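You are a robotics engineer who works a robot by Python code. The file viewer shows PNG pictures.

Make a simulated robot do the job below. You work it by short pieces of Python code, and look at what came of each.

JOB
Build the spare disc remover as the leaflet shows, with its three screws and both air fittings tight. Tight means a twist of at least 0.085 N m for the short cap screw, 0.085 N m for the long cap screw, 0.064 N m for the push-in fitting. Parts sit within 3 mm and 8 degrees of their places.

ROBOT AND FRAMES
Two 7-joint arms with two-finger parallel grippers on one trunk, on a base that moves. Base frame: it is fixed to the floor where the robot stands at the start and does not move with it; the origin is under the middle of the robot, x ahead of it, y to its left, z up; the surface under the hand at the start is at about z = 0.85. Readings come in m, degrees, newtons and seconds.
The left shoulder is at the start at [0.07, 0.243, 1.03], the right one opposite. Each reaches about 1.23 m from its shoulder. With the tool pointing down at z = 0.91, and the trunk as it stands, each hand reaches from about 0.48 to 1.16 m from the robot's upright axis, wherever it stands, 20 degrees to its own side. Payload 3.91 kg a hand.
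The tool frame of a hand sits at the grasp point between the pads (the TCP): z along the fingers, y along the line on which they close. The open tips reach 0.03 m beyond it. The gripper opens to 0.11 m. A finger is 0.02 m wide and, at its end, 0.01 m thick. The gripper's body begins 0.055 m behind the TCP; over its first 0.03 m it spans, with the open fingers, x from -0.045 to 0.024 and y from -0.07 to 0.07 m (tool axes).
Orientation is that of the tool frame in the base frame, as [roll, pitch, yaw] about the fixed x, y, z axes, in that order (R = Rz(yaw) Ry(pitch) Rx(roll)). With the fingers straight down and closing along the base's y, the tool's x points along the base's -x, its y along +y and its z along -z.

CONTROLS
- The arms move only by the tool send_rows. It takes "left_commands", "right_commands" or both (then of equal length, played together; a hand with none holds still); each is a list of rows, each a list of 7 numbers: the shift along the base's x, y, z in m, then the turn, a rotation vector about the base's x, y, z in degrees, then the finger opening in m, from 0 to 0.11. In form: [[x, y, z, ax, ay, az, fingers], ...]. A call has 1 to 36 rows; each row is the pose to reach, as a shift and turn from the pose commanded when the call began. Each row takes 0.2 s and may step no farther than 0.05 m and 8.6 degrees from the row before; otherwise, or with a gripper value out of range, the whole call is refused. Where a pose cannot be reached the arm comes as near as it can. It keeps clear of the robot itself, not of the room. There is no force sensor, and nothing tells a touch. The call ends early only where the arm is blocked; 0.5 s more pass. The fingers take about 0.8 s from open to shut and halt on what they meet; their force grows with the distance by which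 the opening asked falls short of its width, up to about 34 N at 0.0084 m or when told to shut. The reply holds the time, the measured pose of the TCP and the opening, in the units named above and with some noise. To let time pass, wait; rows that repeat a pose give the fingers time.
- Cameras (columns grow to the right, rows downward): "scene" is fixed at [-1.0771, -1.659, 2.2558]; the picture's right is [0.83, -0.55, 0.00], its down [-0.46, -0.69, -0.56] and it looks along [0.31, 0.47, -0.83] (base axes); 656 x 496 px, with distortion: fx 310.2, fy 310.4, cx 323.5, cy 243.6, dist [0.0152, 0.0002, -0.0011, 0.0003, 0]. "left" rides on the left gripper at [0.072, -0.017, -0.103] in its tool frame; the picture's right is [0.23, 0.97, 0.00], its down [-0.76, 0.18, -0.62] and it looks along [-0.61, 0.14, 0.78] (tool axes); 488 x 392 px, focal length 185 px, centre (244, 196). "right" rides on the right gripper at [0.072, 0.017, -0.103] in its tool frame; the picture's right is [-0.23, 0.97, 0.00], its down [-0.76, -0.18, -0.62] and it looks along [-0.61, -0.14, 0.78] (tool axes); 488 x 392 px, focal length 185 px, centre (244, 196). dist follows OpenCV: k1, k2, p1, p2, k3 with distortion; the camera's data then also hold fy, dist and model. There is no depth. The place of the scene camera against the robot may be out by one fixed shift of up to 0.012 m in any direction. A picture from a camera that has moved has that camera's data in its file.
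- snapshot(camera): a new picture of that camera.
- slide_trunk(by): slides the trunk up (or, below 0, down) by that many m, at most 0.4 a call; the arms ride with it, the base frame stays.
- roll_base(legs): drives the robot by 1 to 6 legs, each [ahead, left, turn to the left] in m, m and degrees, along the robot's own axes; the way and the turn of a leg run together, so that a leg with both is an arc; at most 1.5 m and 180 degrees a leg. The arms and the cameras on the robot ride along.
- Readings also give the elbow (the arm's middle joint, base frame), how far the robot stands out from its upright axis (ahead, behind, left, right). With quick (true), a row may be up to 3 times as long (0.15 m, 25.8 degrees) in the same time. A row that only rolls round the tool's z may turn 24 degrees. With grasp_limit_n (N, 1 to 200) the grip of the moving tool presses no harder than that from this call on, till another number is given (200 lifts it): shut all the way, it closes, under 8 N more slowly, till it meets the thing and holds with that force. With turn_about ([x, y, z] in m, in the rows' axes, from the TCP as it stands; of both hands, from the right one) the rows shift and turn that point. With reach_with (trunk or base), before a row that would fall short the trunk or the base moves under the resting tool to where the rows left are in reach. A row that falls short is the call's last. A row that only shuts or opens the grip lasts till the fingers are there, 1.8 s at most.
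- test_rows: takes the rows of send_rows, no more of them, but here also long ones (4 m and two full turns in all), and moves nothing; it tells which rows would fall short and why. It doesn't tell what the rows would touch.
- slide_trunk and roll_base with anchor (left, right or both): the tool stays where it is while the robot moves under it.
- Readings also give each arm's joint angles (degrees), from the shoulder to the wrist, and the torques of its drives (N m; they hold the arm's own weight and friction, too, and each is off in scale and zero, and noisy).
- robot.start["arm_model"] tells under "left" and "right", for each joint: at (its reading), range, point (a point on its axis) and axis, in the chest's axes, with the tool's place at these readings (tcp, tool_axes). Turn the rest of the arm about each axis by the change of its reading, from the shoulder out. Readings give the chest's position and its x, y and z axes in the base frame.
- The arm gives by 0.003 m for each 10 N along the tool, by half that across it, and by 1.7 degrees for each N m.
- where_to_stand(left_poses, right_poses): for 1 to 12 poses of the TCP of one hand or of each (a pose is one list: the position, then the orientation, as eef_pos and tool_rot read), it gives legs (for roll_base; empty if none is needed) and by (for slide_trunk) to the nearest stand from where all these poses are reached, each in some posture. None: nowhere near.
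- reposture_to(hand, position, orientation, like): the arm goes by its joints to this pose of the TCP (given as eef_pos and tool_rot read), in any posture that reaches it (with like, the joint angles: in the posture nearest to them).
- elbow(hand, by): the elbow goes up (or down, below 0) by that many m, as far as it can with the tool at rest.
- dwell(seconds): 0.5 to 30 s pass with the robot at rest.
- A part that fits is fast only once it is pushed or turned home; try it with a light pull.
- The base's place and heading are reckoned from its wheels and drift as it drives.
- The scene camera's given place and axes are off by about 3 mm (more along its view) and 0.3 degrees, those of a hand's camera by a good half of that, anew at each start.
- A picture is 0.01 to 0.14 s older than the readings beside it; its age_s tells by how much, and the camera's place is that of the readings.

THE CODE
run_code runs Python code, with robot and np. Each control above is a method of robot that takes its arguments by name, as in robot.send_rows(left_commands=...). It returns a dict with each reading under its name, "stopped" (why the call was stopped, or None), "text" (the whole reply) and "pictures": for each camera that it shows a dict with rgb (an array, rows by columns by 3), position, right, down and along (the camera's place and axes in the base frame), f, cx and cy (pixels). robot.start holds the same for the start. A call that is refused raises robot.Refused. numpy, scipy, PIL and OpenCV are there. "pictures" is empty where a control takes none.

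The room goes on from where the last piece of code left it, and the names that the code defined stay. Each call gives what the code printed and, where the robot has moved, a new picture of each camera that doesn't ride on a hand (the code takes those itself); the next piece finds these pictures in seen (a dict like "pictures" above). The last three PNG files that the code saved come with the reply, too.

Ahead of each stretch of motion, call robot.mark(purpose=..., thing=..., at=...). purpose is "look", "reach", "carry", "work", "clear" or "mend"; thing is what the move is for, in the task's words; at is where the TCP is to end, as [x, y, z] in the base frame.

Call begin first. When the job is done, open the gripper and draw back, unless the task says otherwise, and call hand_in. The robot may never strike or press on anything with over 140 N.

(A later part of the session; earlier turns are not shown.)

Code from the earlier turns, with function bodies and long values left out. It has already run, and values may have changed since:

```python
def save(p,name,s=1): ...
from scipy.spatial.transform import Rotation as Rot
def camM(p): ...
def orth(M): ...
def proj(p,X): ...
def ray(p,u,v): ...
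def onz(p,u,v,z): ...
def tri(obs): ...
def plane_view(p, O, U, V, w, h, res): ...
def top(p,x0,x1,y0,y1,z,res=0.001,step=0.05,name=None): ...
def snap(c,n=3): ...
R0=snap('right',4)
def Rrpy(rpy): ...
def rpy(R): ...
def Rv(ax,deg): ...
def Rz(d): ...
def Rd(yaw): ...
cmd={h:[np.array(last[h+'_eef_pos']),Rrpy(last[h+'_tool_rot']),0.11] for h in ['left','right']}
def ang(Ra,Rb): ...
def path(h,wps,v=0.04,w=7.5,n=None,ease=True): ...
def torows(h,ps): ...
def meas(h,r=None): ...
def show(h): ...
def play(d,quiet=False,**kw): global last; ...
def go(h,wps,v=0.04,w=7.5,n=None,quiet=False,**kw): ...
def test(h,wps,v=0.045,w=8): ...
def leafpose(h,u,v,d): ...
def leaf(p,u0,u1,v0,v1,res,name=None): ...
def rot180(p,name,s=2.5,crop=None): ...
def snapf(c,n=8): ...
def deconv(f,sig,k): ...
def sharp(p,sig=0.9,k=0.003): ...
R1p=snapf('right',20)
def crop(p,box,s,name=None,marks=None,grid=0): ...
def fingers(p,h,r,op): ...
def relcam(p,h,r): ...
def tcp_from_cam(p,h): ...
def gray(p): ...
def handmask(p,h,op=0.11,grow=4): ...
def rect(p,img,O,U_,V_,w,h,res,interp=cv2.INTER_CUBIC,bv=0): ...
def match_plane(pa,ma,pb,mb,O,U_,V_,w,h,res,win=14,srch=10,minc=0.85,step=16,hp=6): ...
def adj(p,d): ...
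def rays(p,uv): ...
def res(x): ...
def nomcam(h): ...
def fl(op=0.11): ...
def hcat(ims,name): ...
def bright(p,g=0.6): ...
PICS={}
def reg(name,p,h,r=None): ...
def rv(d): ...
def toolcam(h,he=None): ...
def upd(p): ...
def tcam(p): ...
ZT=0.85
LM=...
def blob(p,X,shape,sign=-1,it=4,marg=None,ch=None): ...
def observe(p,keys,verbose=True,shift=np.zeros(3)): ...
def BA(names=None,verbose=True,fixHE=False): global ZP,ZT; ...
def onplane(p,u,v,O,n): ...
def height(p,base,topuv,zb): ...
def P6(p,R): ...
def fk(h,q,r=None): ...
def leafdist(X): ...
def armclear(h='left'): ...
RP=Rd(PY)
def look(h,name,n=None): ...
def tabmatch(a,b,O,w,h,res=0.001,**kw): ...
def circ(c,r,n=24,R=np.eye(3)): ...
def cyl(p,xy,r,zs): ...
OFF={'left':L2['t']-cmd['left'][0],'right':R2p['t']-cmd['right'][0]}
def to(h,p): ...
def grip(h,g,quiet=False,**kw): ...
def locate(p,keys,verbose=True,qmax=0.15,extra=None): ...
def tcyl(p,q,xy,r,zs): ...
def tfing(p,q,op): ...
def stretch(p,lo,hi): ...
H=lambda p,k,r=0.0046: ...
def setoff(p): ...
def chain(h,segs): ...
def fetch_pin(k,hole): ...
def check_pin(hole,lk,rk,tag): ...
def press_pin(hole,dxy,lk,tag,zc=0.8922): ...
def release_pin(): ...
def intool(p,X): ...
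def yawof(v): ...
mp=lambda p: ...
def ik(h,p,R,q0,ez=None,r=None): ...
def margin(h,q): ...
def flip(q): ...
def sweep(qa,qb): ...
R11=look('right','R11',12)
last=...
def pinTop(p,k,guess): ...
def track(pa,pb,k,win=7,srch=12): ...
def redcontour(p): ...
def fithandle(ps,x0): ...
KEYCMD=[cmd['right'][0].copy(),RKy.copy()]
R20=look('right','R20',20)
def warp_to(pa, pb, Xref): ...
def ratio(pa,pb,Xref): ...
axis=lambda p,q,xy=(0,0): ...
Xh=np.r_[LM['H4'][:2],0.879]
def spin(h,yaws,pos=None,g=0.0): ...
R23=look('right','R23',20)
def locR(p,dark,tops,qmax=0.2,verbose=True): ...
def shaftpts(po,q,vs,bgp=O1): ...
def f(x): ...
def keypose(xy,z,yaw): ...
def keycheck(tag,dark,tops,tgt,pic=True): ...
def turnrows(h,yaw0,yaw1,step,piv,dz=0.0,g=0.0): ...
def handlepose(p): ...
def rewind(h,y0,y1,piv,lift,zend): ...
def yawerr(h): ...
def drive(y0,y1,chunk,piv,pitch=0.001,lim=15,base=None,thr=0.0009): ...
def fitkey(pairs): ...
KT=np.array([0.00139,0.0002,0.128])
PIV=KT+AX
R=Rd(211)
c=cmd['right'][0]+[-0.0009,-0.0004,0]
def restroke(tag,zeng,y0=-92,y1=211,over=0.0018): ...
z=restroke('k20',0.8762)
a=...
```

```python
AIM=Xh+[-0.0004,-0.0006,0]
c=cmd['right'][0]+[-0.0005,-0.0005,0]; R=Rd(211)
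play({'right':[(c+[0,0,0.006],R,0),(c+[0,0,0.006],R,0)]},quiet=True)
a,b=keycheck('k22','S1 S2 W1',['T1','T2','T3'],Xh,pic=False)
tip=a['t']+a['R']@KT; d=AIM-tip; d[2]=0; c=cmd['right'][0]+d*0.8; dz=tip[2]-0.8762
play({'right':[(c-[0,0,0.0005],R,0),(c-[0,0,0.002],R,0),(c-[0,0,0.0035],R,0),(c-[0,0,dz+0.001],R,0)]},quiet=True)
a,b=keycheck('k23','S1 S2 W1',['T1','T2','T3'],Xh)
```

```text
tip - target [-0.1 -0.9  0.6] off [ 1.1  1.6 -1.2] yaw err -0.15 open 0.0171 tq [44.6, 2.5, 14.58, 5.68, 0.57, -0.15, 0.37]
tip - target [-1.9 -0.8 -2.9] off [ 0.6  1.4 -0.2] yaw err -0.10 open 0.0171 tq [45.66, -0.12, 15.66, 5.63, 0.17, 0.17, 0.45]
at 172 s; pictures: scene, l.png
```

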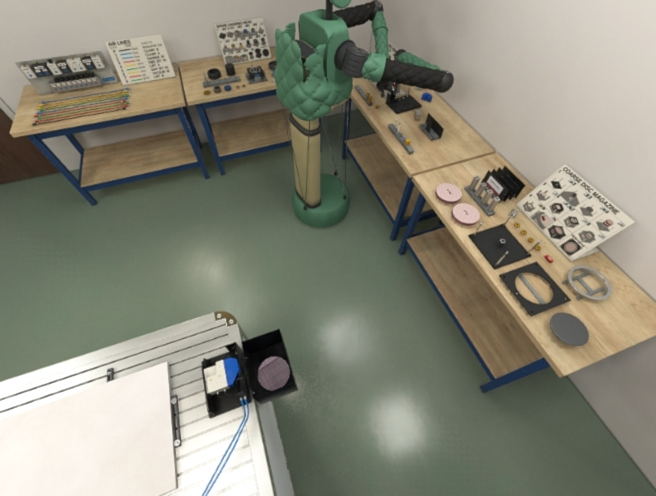

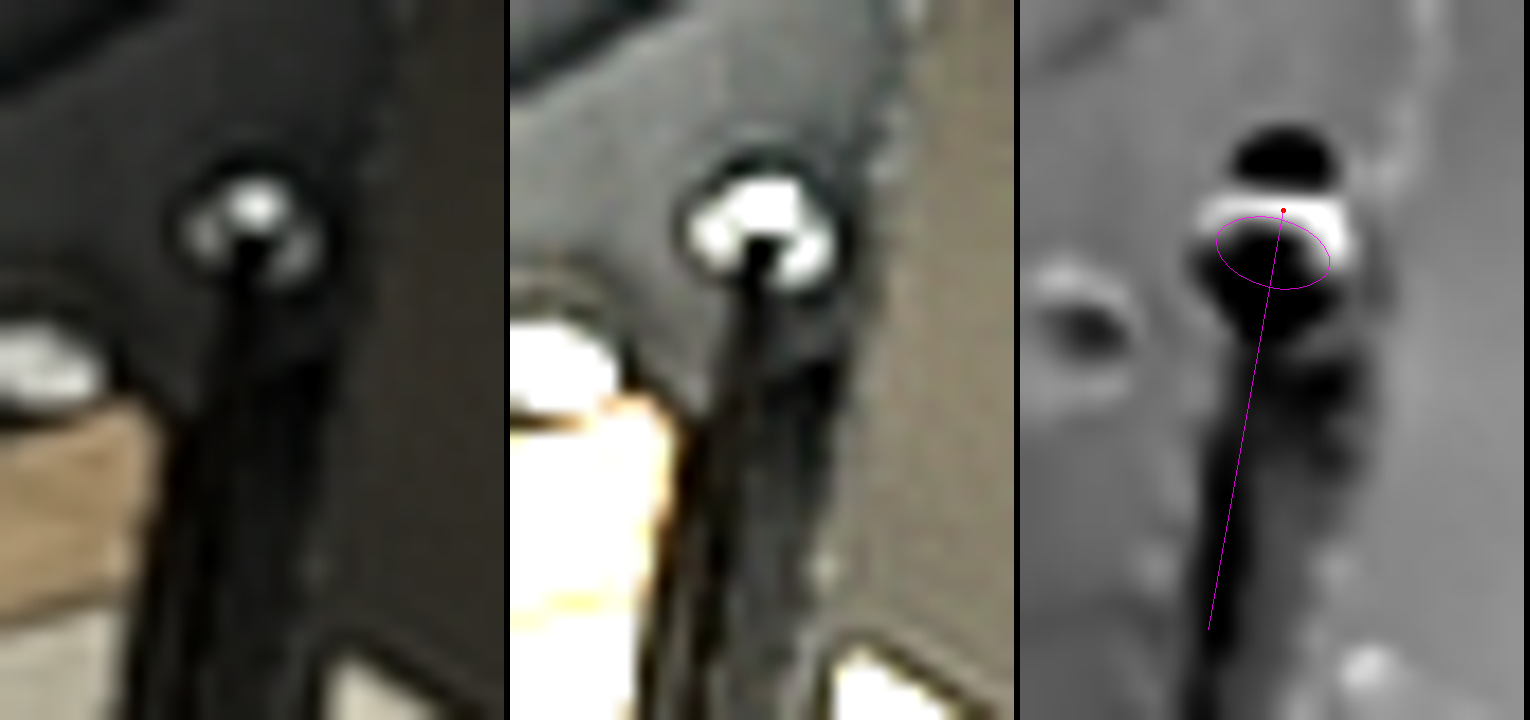

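```python
cmd_z=0.0008
play({'right':[(cmd['right'][0]+[0.0005,0,-0.001],R,0)]},quiet=True)
yk=drive(211,-92,34,PIV,lim=18,base=0.0175)
a,b=keycheck('k24','S1 S2 W1 W2',['T1','T2','T3'],Xh); print(handlepose(a))
crop(a,(190,100,300,230),7,'r.png')
```

```text
yaw 177 open 0.0176 yawerr 0.00 tq7 0.50 tq1 44.2 dz 1.3
yaw 143 open 0.0176 yawerr -0.20 tq7 0.19 tq1 44.0 dz 1.1
yaw 109 open 0.0176 yawerr -0.00 tq7 0.53 tq1 45.8 dz 1.8
yaw 75 open 0.0176 yawerr -0.10 tq7 0.31 tq1 43.8 dz 0.5
yaw 41 open 0.0176 yawerr 0.10 tq7 0.38 tq1 42.3 dz 1.7
yaw 7 open 0.0176 yawerr -0.00 tq7 0.40 tq1 43.2 dz 0.6
yaw -27 open 0.0176 yawerr 0.30 tq7 0.66 tq1 41.0 dz 1.4
yaw -61 open 0.0176 yawerr 0.20 tq7 0.62 tq1 37.0 dz 2.1
yaw -92 open 0.0177 yawerr 0.40 tq7 0.77 tq1 38.5 dz 1.7
tip - target [-0.3 -1.4 -3.1] off [-0.5  1.7  1.4] yaw err 0.48 open 0.0177 tq [38.46, 5.45, 10.77, 8.4, 0.2, -0.08, 0.77]
[219.51 247.8  116.12 221.12]
at 180 s; pictures: scene, l.png, r.png
```

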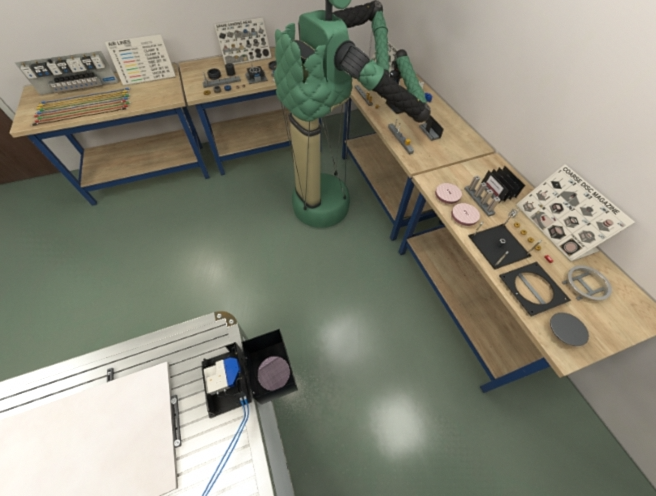

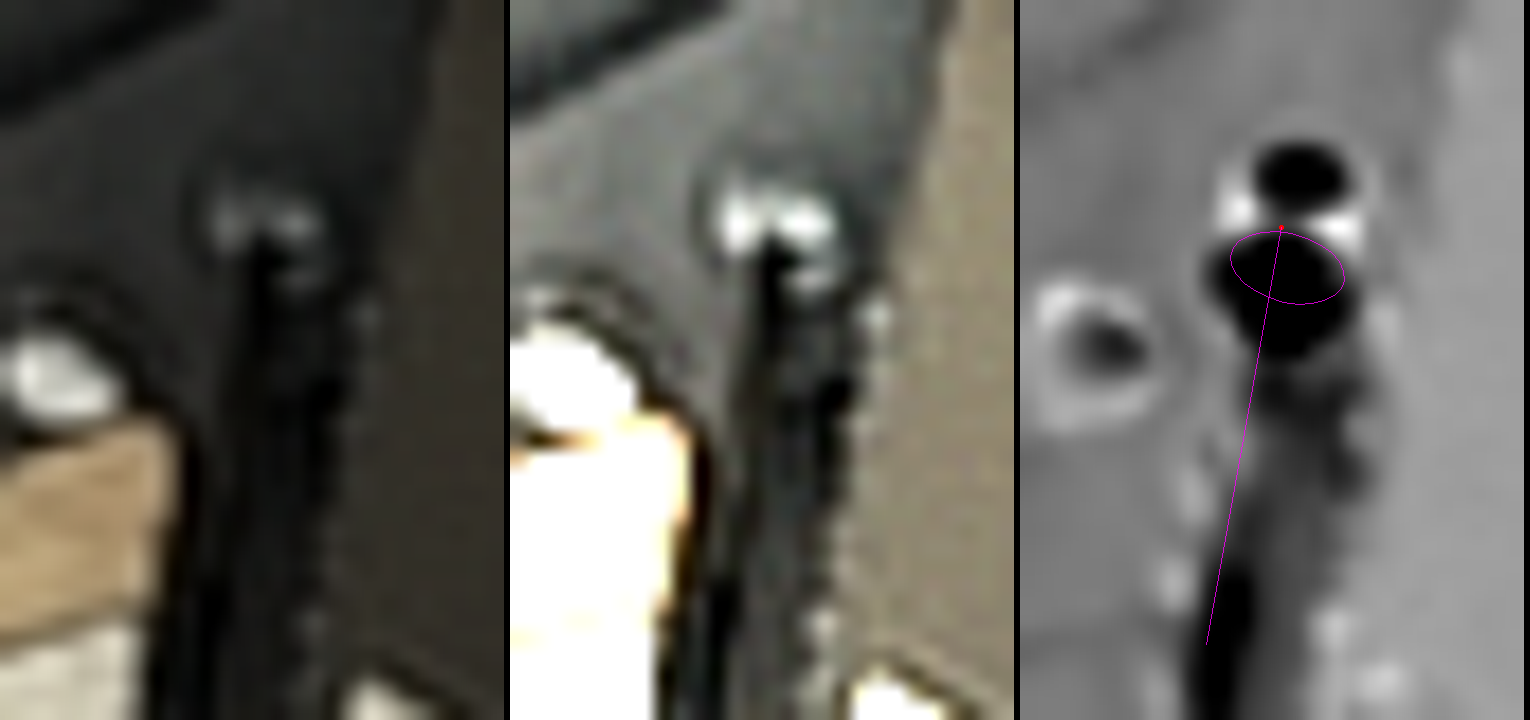

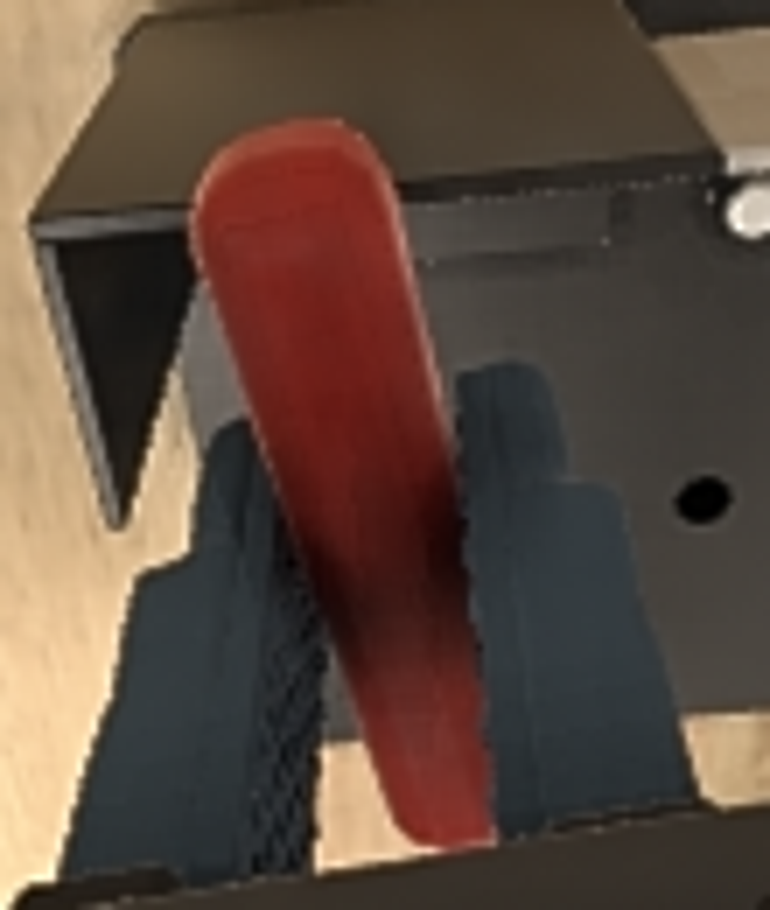

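```python
c=cmd['right'][0].copy(); sv=list(cmd['right'])
robot.mark(purpose='clear',thing='hex key',at=[0.37,-0.556,1.02])
KH=R20['t']+R20['R']@np.array([0.00072,0.00032,0.108]); print('rack hole',KH)
RKy=KEYCMD[1]
ps=[(c,Rd(-89),0),(c+[0,0,0.008],Rd(-89),0),(c+[0,0,0.025],Rd(-89),0)]; cmd['right']=list(ps[-1])
ps+=turnrows('right',-89,98,23.5,np.zeros(3),0.02); cmd['right']=list(ps[-1])
OFF['right']=np.array([0.0,0.0,0.0])
e=np.r_[KH[:2],0.876+0.008+0.1305]-RKy@np.r_[KT[:2],0]+np.array([0.002,0.008,0])
ps+=chain('right',[([([0.665,-0.17,1.06],Rd(115)),([0.59,-0.31,1.07],Rd(140)),([0.45,-0.51,1.065],RKy),(e+[0.01,0,0.025],)],dict(v=0.045,w=8.3,ease=False)),([(e+[0,0,0.006],)],dict(n=1)),([(e,)],dict(n=1))]); cmd['right']=sv
OFF['left']=np.array([0.0003,0.0006,0.0036]); el=to('left',np.r_[LM['SB'][:2],0.962])
pl_=[tuple(cmd['left'])]*14+path('left',[(el+[0,-0.01,0.03],RP,0.045),(el,RP,0.036)],v=0.03)
print(len(ps),len(pl_),robot.test_rows(right_commands=torows('right',ps))['text'],robot.test_rows(left_commands=torows('left',pl_))['text'])
play({'right':ps,'left':pl_},grasp_limit_n=200)
R26=look('right','R26',20); N1=look('left','N1',30)
crop(R26,(130,90,310,225),7,'r.png',[proj(R26,LM[k]) for k in('F1','F2')]+cyl(R26,KH,0.0035,[0.876]),10)
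crop(N1,(190,110,350,220),8,'l.png',sum([cyl(N1,LM[k],0.0055,[0.9147])+cyl(N1,LM[k],0.011,[0.909,0.86]) for k in('SA','SB')],[]),10)
```

```text
rack hole [ 0.36994228 -0.55601321  0.87585913]
27 24 right hand would fall short: row 11, 12, 13, 14, 15, 16, 17, 18, 19, 20, 21, 22, 23, 24, 25, 26, 27 (row 11: joint 6, 7 at its end (1 is at the shoulder); short by 0.002 m and 155.0 degrees; another posture of the arm reaches the last pose; with reach_with the robot looks for a place from which the rows are in reach) every row is in reach
Traceback (most recent call last):
  File "code94", line 14, in <module>
    play({'right':ps,'left':pl_},grasp_limit_n=200)
    ~~~~^^^^^^^^^^^^^^^^^^^^^^^^^^^^^^^^^^^^^^^^^^^
  File "code4", line 47, in play
    r=robot.send_rows(**a,**kw); last=r
Refused: row 4 steps farther than a row can; nothing moved
at 180 s; pictures: scene
```

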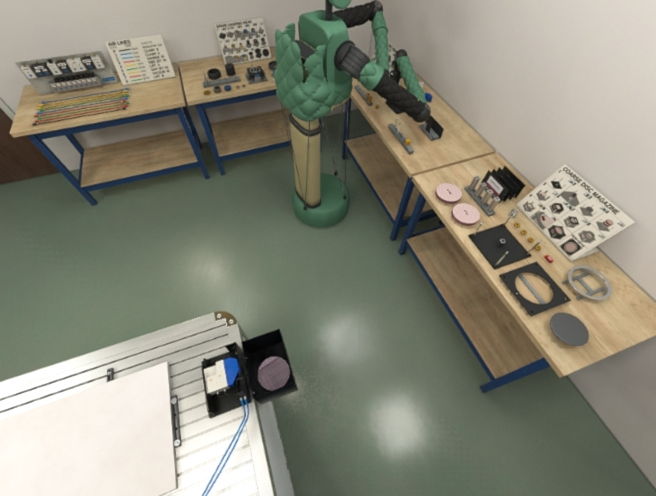

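```python
def torows(h,ps):
    p0,R0_,_=cmd[h]; out=[]; prev=np.zeros(3)
    for p,R,g in ps:
        r=np.degrees(Rot.from_matrix(R@R0_.T).as_rotvec()); n=np.linalg.norm(r)
        if n>1e-6:
            ax=r/n; r=min([ax*(n+360*k) for k in(-1,0,1)],key=lambda x:np.linalg.norm(x-prev))
        prev=r; out.append([*map(float,p-p0),*map(float,r),float(np.clip(g,0,0.11))])
    return out
def ok(d):
    for h,ps in d.items():
        t=robot.test_rows(**{h+'_commands':torows(h,ps[:36])})['text']
        assert 'every row' in t,t
    return d
ps=[(c,Rd(-89),0),(c+[0,0,0.008],Rd(-89),0),(c+[0,0,0.03],Rd(-85),0)]; cmd['right']=list(ps[-1])
ps+=turnrows('right',-85,79,23.5,np.zeros(3)); cmd['right']=list(ps[-1])
ps+=chain('right',[([([0.665,-0.17,1.06],Rd(105)),([0.59,-0.31,1.07],Rd(133)),([0.45,-0.51,1.065],RKy),(e+[0.01,0,0.025],)],dict(v=0.045,w=8.3,ease=False)),([(e+[0,0,0.006],)],dict(n=1)),([(e,)],dict(n=1))]); cmd['right']=sv
play(ok({'right':ps,'left':pl_}),grasp_limit_n=200)
R26=look('right','R26',20); N1=look('left','N1',30)
crop(R26,(130,90,310,225),7,'r.png',[proj(R26,LM[k]) for k in('F1','F2')]+cyl(R26,KH,0.0035,[0.876]),10)
crop(N1,(190,110,350,220),8,'l.png',sum([cyl(N1,LM[k],0.0055,[0.9147])+cyl(N1,LM[k],0.011,[0.909,0.86]) for k in('SA','SB')],[]),10)
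```

```text
right pos [ 0.3728 -0.5461  1.0131] err mm [ 2.2  1.4 -1.4] rot err [ 0.3  0.1 -0.4] open 0.0172 q [61.0, 104.7, -91.1, 136.5, 72.6, -64.7, -130.5] t 186.5
left pos [0.5045 0.0493 0.9622] err mm [ 2.7 -0.5  3.8] rot err [ 0.2 -0.   0.2] open 0.0364 q [92.9, 30.8, -123.5, 128.5, -109.6, 63.9, -86.9] t 186.5
at 187 s; pictures: scene, r.png, l.png
```

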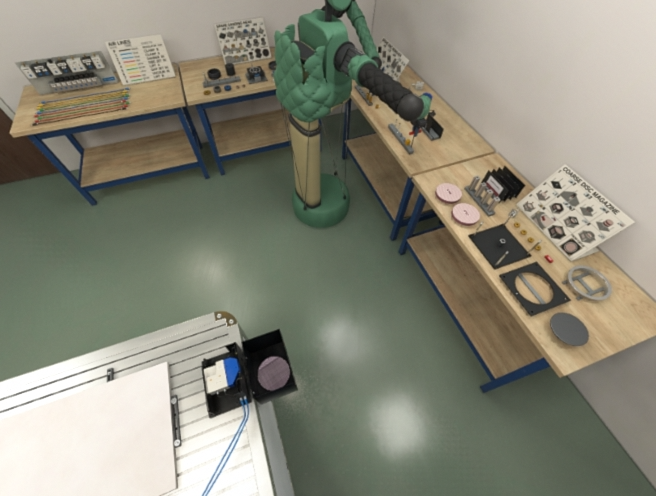

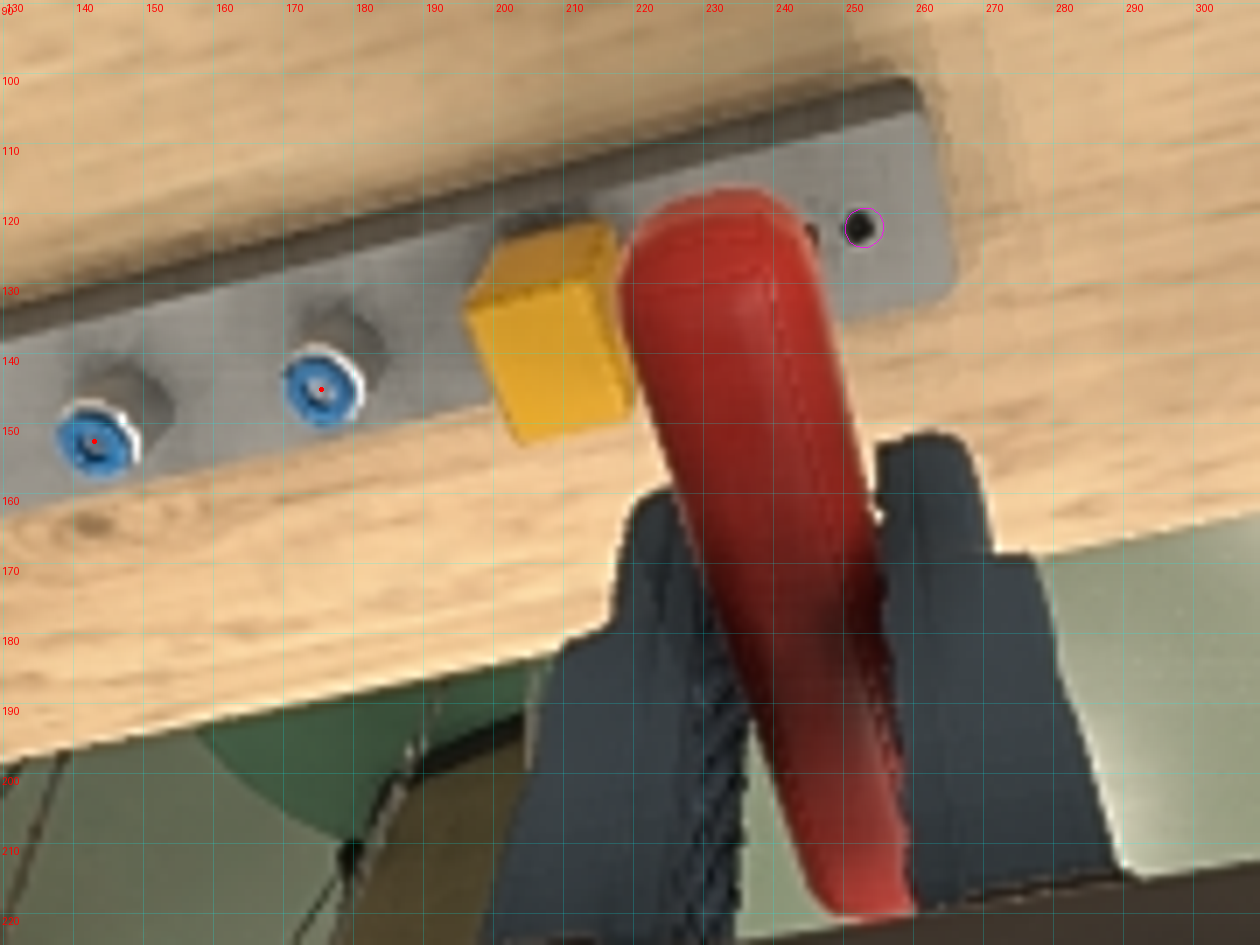

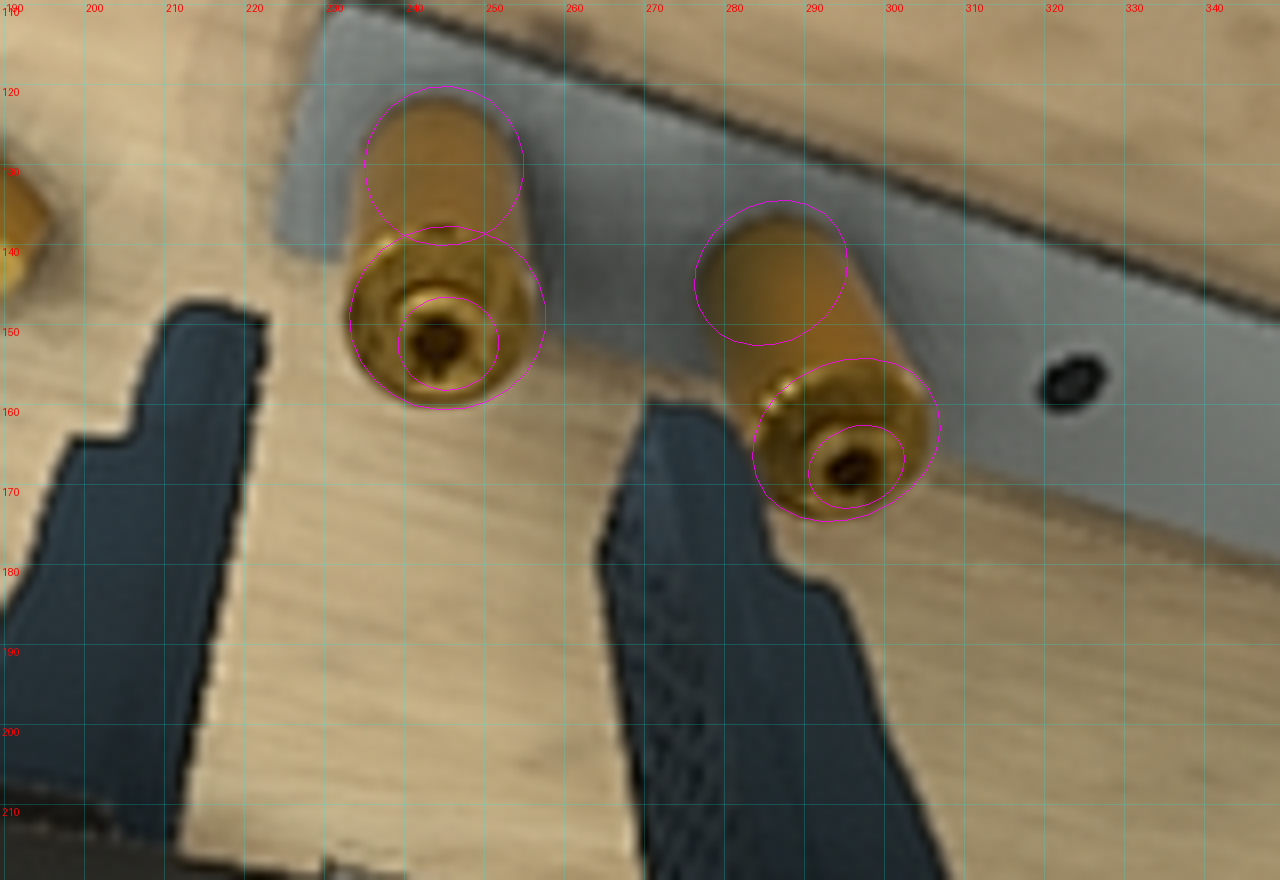

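```python
locate(R26,[],extra={k:np.array(v) for k,v in dict(F1=(143.2,152.9),F2=(175.4,145.4)).items()})
KH=onz(R26,252.3,122.0,0.876); KT2=np.array([KT[0],KT[1],0.1303]); print(KH,proj(tcam(R26),circ(KT2,0.0022)).max(0),proj(tcam(R26),circ(KT2,0.0022)).min(0),setoff(R26))
d=KH-(R26['t']+R26['R']@KT2); print(np.round(d*1000,1))
c=cmd['right'][0]+[d[0],d[1],d[2]+0.002]
robot.mark(purpose='carry',thing='hex key',at=[0.37,-0.556,0.984])
play({'right':[(c+[0,0.002,0.002],RKy,0),(c,RKy,0),(c,RKy,0)]})
R27=look('right','R27',30)
ex={k:track(R26,R27,k) for k in('F1','F2')}; locate(R27,[],extra=ex)
print(np.round((KH-(R27['t']+R27['R']@KT2))*1000,1))
hcat([crop(R26,(236,112,262,134),24),crop(R27,(236,112,262,134),24),crop(R27,(236,112,262,134),24,None,cyl(R27,KH,0.0028,[0.876])+[proj(tcam(R27),circ(KT2,0.0022))])],'r.png')
```

```text
R26 d [ 0.25 -0.13 -0.03 -0.   -0.01 -0.01] t [ 373.2 -546.6 1013.6] {'F1': 0.11, 'F2': 0.1}
[ 0.37070463 -0.55539867  0.876     ] [246.53411766 126.36720927] [242.98650048 122.74243273] [ 2.6  0.9 -0.9]
[-3.5 -8.9 -7.3]
right pos [ 0.3682 -0.5575  1.0093] err mm [ 1.1 -1.1  0.1] rot err [ 0.3  0.1 -0.4] open 0.0172 q [60.4, 105.4, -91.5, 135.8, 72.5, -63.6, -131.7] t 187.3
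R27 d [ 0.39  0.79  0.53  0.03 -0.01 -0.01] t [ 369.3 -556.4 1009.4] {'F1': 0.15, 'F2': 0.04}
[ 0.4  0.8 -3.1]
at 187 s; pictures: scene, r.png
```

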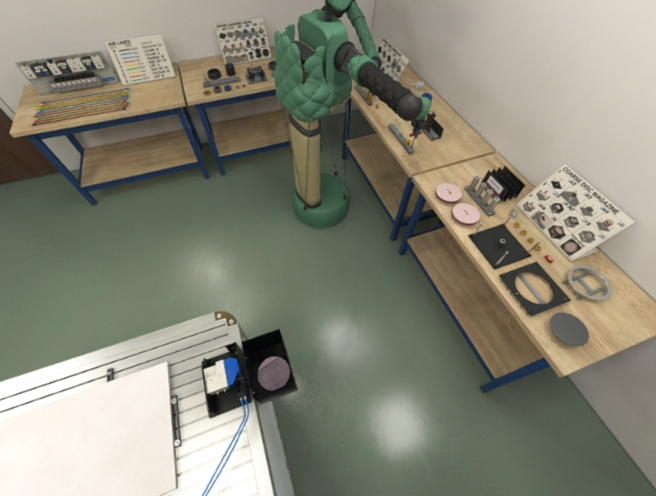

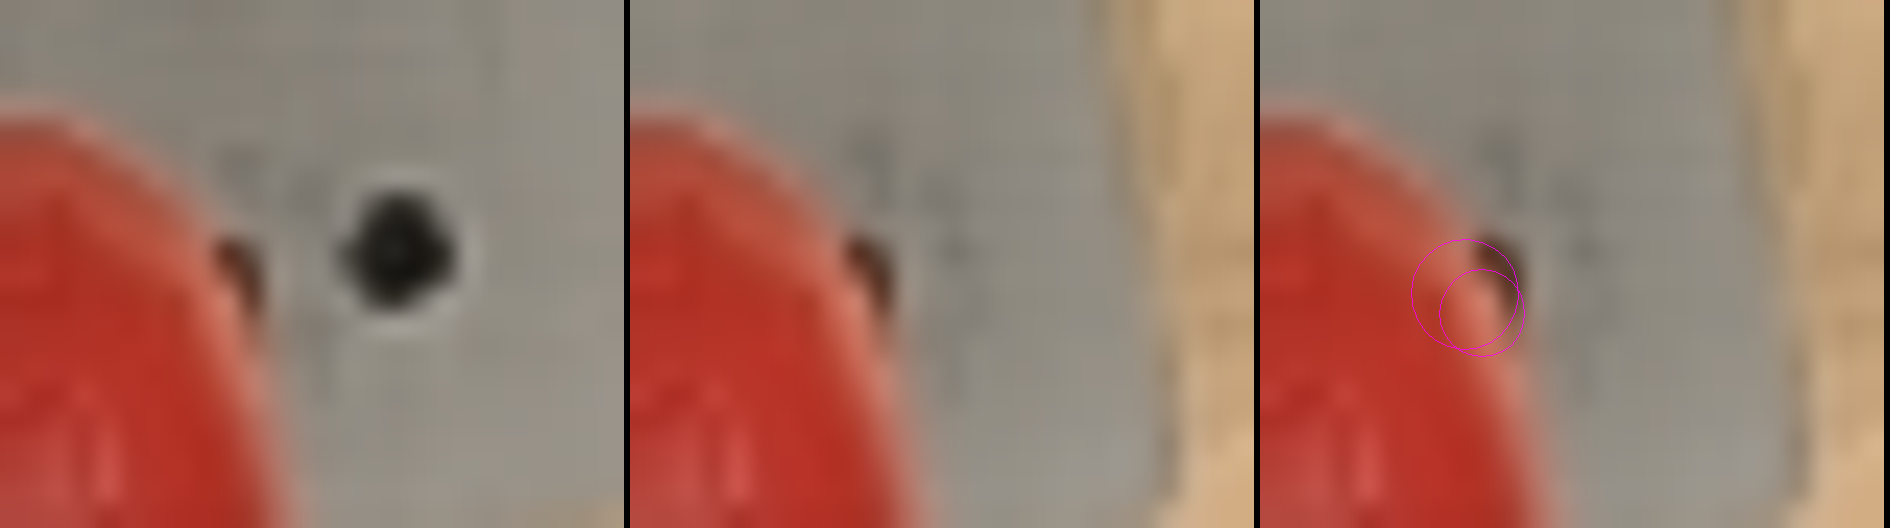

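```python
KT2=np.array([0.003,0.0002,0.1303]); d=KH-(R27['t']+R27['R']@KT2); print(np.round(d*1000,1))
c=cmd['right'][0]+[d[0],d[1],0]; tq0=np.array(last['right_joint torques'])
play({'right':[(c-[0,0,z],RKy,0) for z in(0.0005,0.003,0.007)]})
print(np.round(np.array(last['right_joint torques'])-tq0,1))
R28=look('right','R28',20)
ex={k:track(R27,R28,k) for k in('F1','F2')}; locate(R28,[],extra=ex)
print(np.round((KH-(R28['t']+R28['R']@KT2))*1000,1))
```

```text
[-1.2  1.2 -3.1]
right pos [ 0.3665 -0.5542  1.0023] err mm [0.6 1.  0.1] rot err [-0.1 -0.4  0.2] open 0.0169 q [59.8, 105.3, -92.1, 136.0, 71.0, -62.5, -131.3] t 188.9
[-1.2  0.5 -1.3  1.2  0.4 -0.3 -0.2]
R28 d [ 0.43  0.1   0.19  0.01 -0.01 -0.01] t [ 367.1 -554.1 1002.9] {'F1': 0.21, 'F2': 0.15}
[-0.2 -0.3  3.4]
at 189 s; pictures: scene
```

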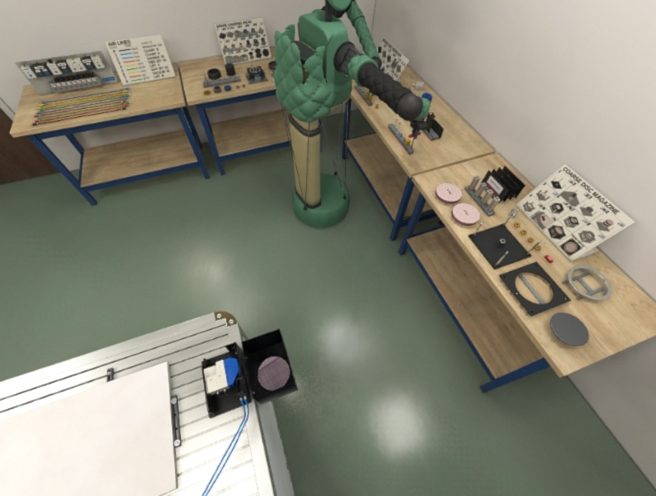

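```python
locate(N1,[],extra=dict(SB=np.array([244.2,152.3]),SA=np.array([295.7,168.2]))); print(setoff(N1))
c=cmd['right'][0].copy(); dz=R28['t'][2]-0.9818
pg=np.r_[LM['SB'][:2],0.9165]
robot.mark(purpose='reach',thing='standoff',at=list(pg))
pl_=path('left',[(to('left',pg),RP,0.032)],n=4)
play({'right':[(c+[0.0012*s,-0.0003*s,-dz*s],RKy,0) for s in(0.3,0.6,0.88,1)],'left':pl_})
play({'right':[(cmd['right'][0],RKy,0.034)],'left':[(cmd['left'][0],RP,0.0)]})
N2=look('left','N2',30); locate(N2,[],extra=dict(SA=track(N1,N2,'SA',srch=10)),verbose=True) if False else None
crop(N2,(190,110,350,220),8,'l.png',sum([cyl(N2,LM[k],0.0055,[0.9147])+cyl(N2,LM[k],0.011,[0.909,0.86]) for k in('SA','SB')],[]),10)
hcat([crop(R0,(355,10,430,70),10,None,None,5),crop(R1p,(198,180,248,228),12,None,None,5)],'a.png')
hcat([crop(R11,(170,150,210,200),14,None,None,5),crop(R23,(325,175,375,215),14,None,None,5)],'b.png')
```

```text
N1 d [-0.01  0.82 -0.04  0.    0.    0.  ] t [503.7  50.1 962.8] {'SB': 0.5, 'SA': 0.29}
[1.9 0.3 4.4]
right pos [ 0.3666 -0.5548  0.9823] err mm [-0.5  0.7  1.2] rot err [-0.1 -0.1  0.2] open 0.0173 q [58.5, 103.7, -93.2, 134.8, 69.2, -61.0, -130.3] t 190.0
left pos [0.5015 0.0486 0.9151] err mm [ 1.3 -1.5  3. ] rot err [0.3 0.1 0.2] open 0.0322 q [89.0, 29.8, -125.0, 125.9, -113.7, 62.7, -86.1] t 190.0
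right pos [ 0.3653 -0.5551  0.9831] err mm [-1.8  0.4  2. ] rot err [ 0.  -0.   0.2] open 0.0341 q [58.4, 103.8, -93.2, 134.8, 69.4, -60.9, -130.5] t 190.9
left pos [0.502  0.0496 0.9153] err mm [ 1.8 -0.5  3.2] rot err [ 0.2 -0.3  0.1] open 0.0212 q [88.9, 29.9, -125.0, 126.0, -114.2, 62.6, -85.9] t 190.9
at 191 s; pictures: scene, l.png, a.png, b.png
```

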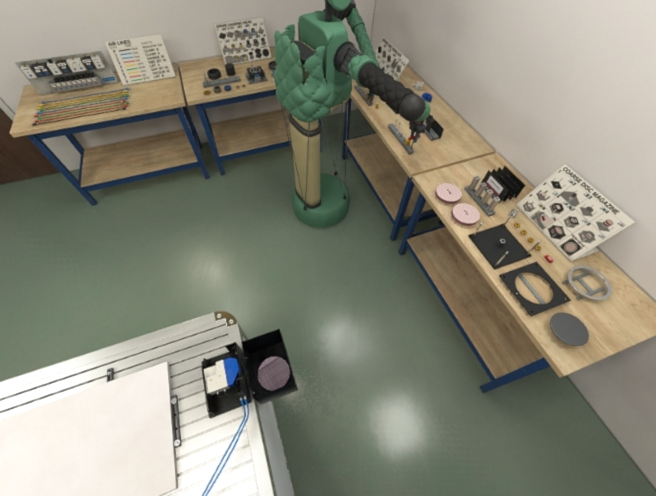

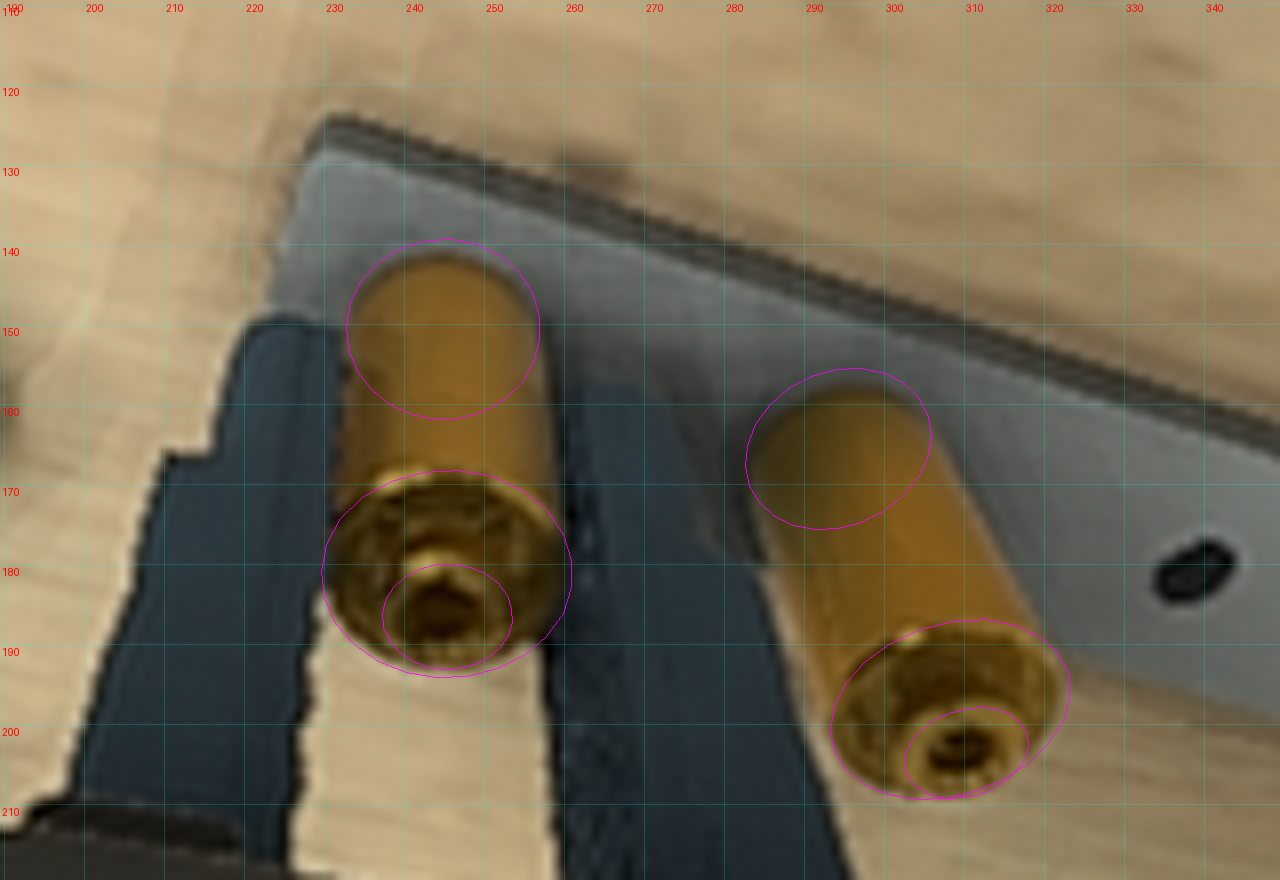

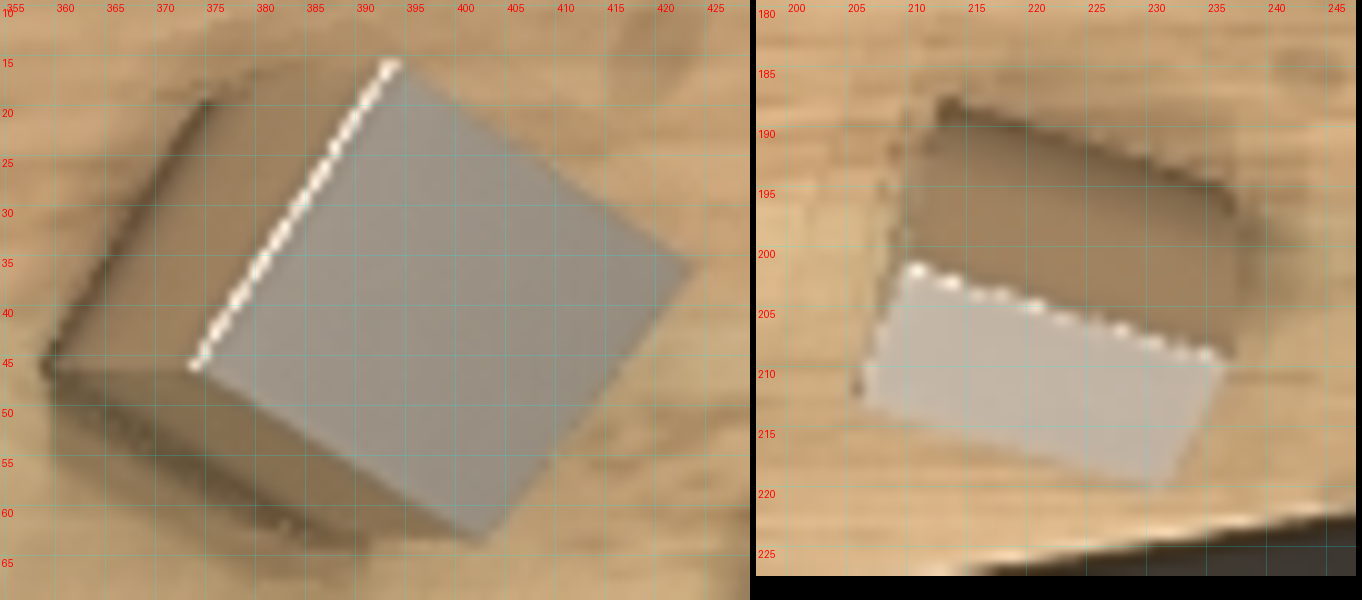

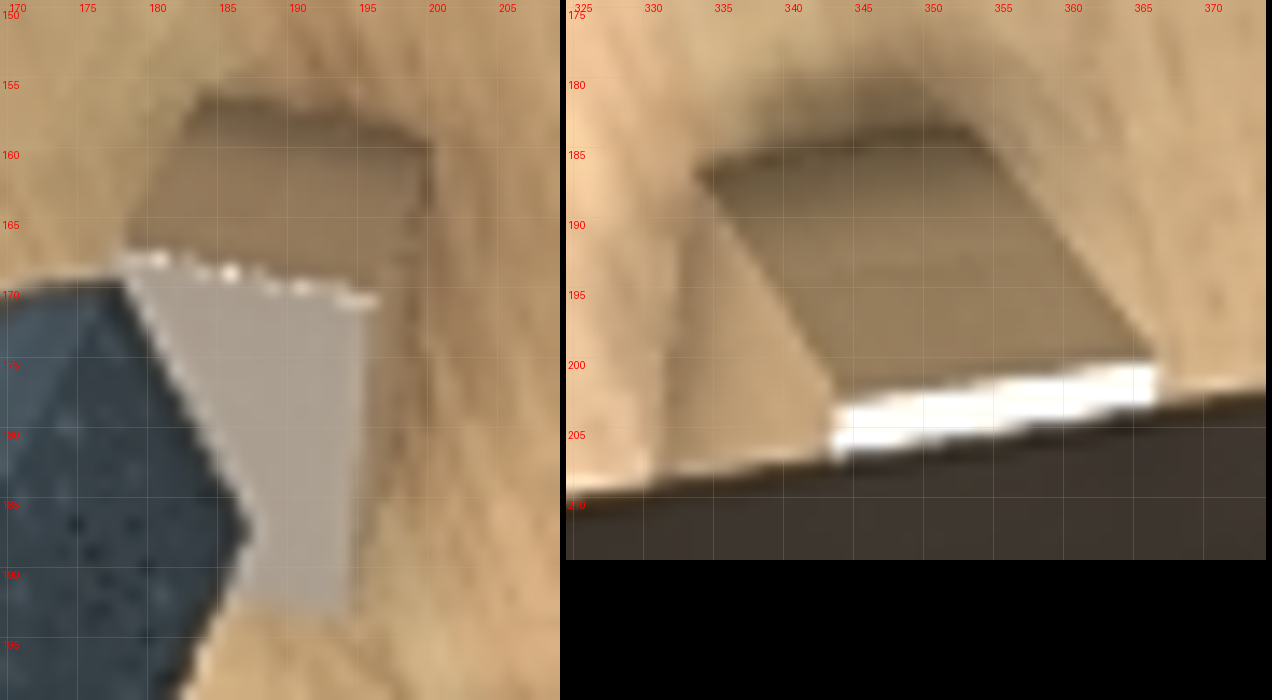

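```python
import inspect
import os
print([f for f in os.listdir('.') if f.endswith('.png')])
hcat([crop(PICS['R0'],(330,0,450,90),7,grid=10),crop(PICS['R1'],(0,0,488,392),2)],'a.png')
hcat([crop(PICS['N2'],(0,0,488,392),2),crop(PICS['R28'],(0,0,488,392),2)],'b.png')
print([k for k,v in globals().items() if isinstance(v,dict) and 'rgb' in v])
```

```text
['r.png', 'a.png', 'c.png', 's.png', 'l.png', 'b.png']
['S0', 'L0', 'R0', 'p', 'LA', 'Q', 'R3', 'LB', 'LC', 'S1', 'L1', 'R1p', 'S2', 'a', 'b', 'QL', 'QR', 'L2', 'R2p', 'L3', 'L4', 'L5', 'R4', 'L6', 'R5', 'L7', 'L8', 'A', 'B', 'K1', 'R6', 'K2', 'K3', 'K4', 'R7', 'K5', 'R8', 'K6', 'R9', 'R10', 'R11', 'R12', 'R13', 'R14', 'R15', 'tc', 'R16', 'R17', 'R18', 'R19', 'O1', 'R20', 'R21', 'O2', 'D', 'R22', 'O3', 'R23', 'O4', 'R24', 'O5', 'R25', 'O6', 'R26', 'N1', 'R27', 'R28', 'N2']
at 191 s; pictures: a.png, b.png
```

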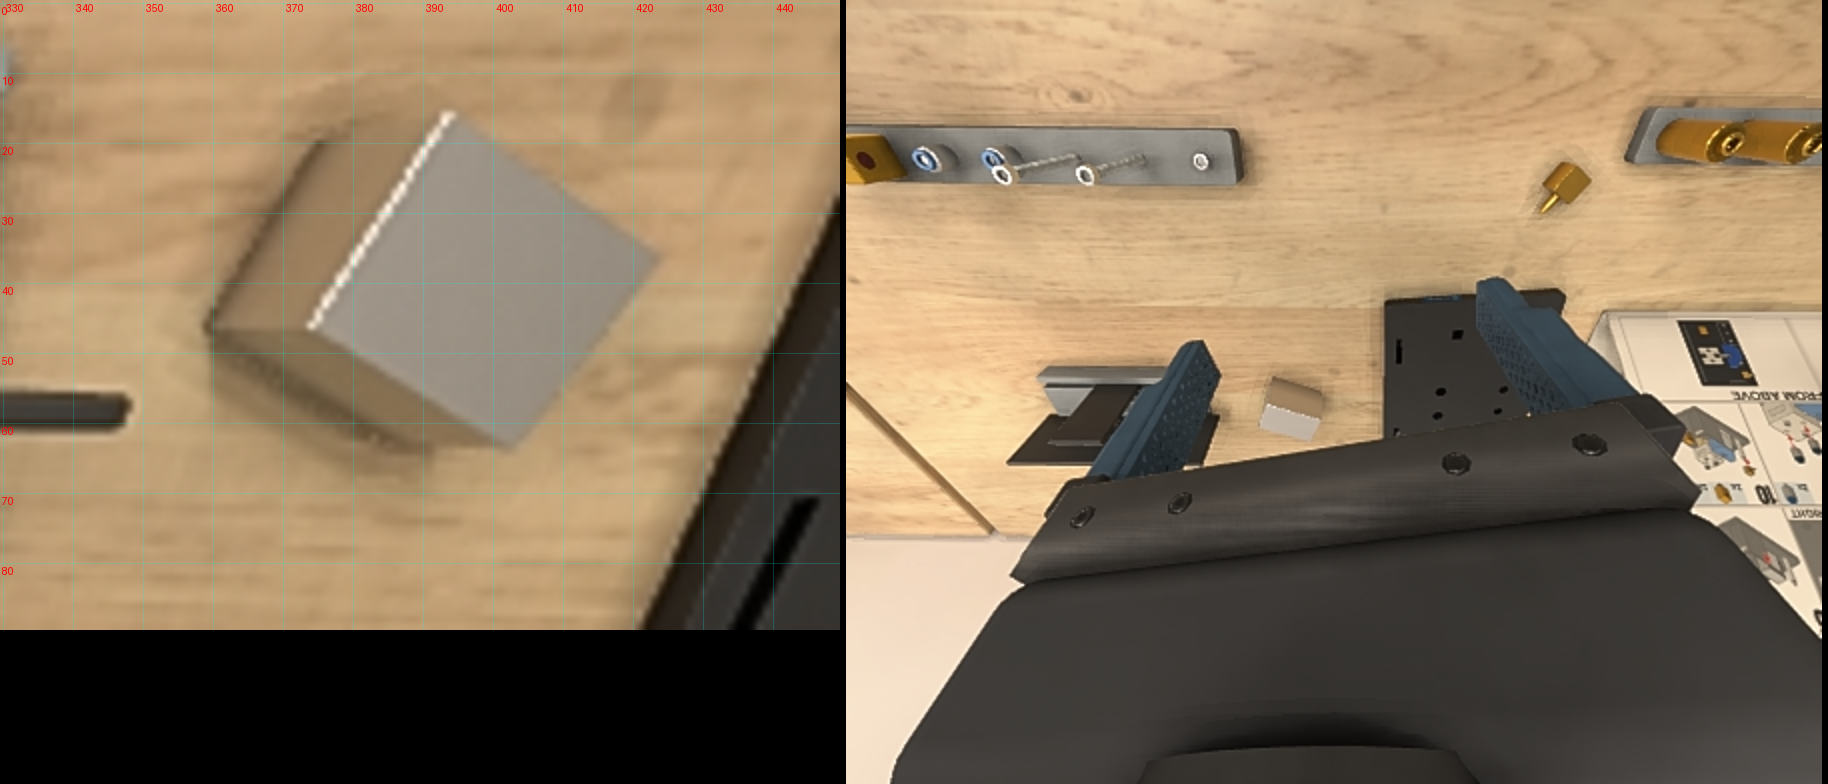

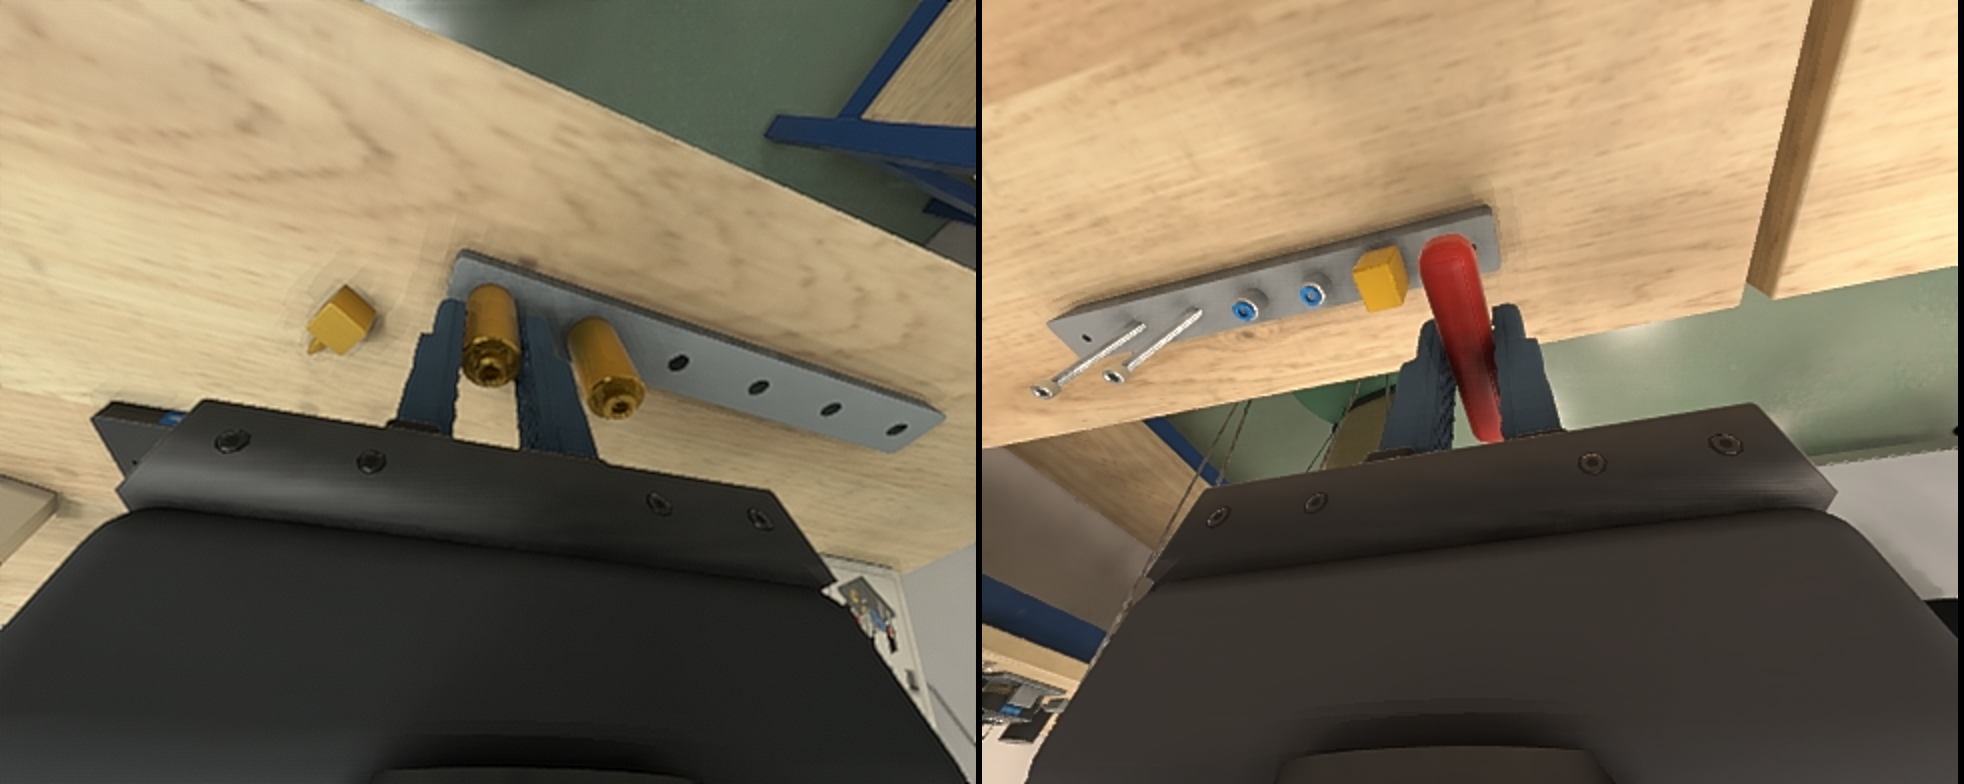

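```python
print([ (k,PICS[k].get('name')) for k in ['LA','LB','LC']])
for nm in ['LA','LB','LC']:
    rot180(PICS[nm],nm+'.png',s=3)
A_=[(393.5,15.5),(424,36.2),(402.5,64),(373.8,46.5)]
for z in [0.875,0.88,0.885,0.89]:
    print(z,[np.round(onz(R0,*u,z)[:2],4) for u in A_])
    print(z,[np.round(onz(R1p,*u,z)[:2],4) for u in [(210,201.3),(236.8,209.5),(231.5,220.5),(206,213)]])
print(height(R0,(375,19.5),(393.5,15.5),ZT),height(R0,(358.5,46.3),(373.8,46.5),ZT))
print(height(R1p,(212.5,187.5),(210,201.3),ZT),height(R1p,(237.3,195.3),(236.8,209.5),ZT))
```

```text
[('LA', 'LA'), ('LB', 'LB'), ('LC', 'LC')]
0.875 [array([ 0.65  , -0.2932]), array([ 0.6859, -0.2411]), array([ 0.7169, -0.2632]), array([ 0.6816, -0.3144])]
0.875 [array([ 0.6654, -0.3146]), array([ 0.7026, -0.263 ]), array([ 0.7346, -0.2845]), array([ 0.6972, -0.3357])]
0.88 [array([ 0.6499, -0.2961]), array([ 0.6853, -0.2447]), array([ 0.7158, -0.2666]), array([ 0.681, -0.317])]
0.88 [array([ 0.6616, -0.3125]), array([ 0.6982, -0.2617]), array([ 0.7297, -0.2828]), array([ 0.6928, -0.3332])]
0.885 [array([ 0.6497, -0.2991]), array([ 0.6847, -0.2484]), array([ 0.7148, -0.2699]), array([ 0.6804, -0.3197])]
0.885 [array([ 0.6578, -0.3103]), array([ 0.6937, -0.2604]), array([ 0.7247, -0.2812]), array([ 0.6885, -0.3308])]
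0.89 [array([ 0.6495, -0.302 ]), array([ 0.684, -0.252]), array([ 0.7137, -0.2733]), array([ 0.6798, -0.3224])]
0.89 [array([ 0.6539, -0.3082]), array([ 0.6893, -0.2591]), array([ 0.7198, -0.2795]), array([ 0.6841, -0.3283])]
(array([ 0.6492317 , -0.3045385 ,  0.84770749]), array([ 0.6494037 , -0.30454812,  0.8942266 ])) (array([ 0.67855049, -0.32520276,  0.84770749]), array([ 0.67919987, -0.3253441 ,  0.89553068]))
(array([ 0.64891506, -0.30691498,  0.84770749]), array([ 0.64953406, -0.3057963 ,  0.89567737])) (array([ 0.68340735, -0.25774876,  0.84770749]), array([ 0.68350221, -0.25742499,  0.89649264]))
at 191 s; pictures: LA.png, LB.png, LC.png
```

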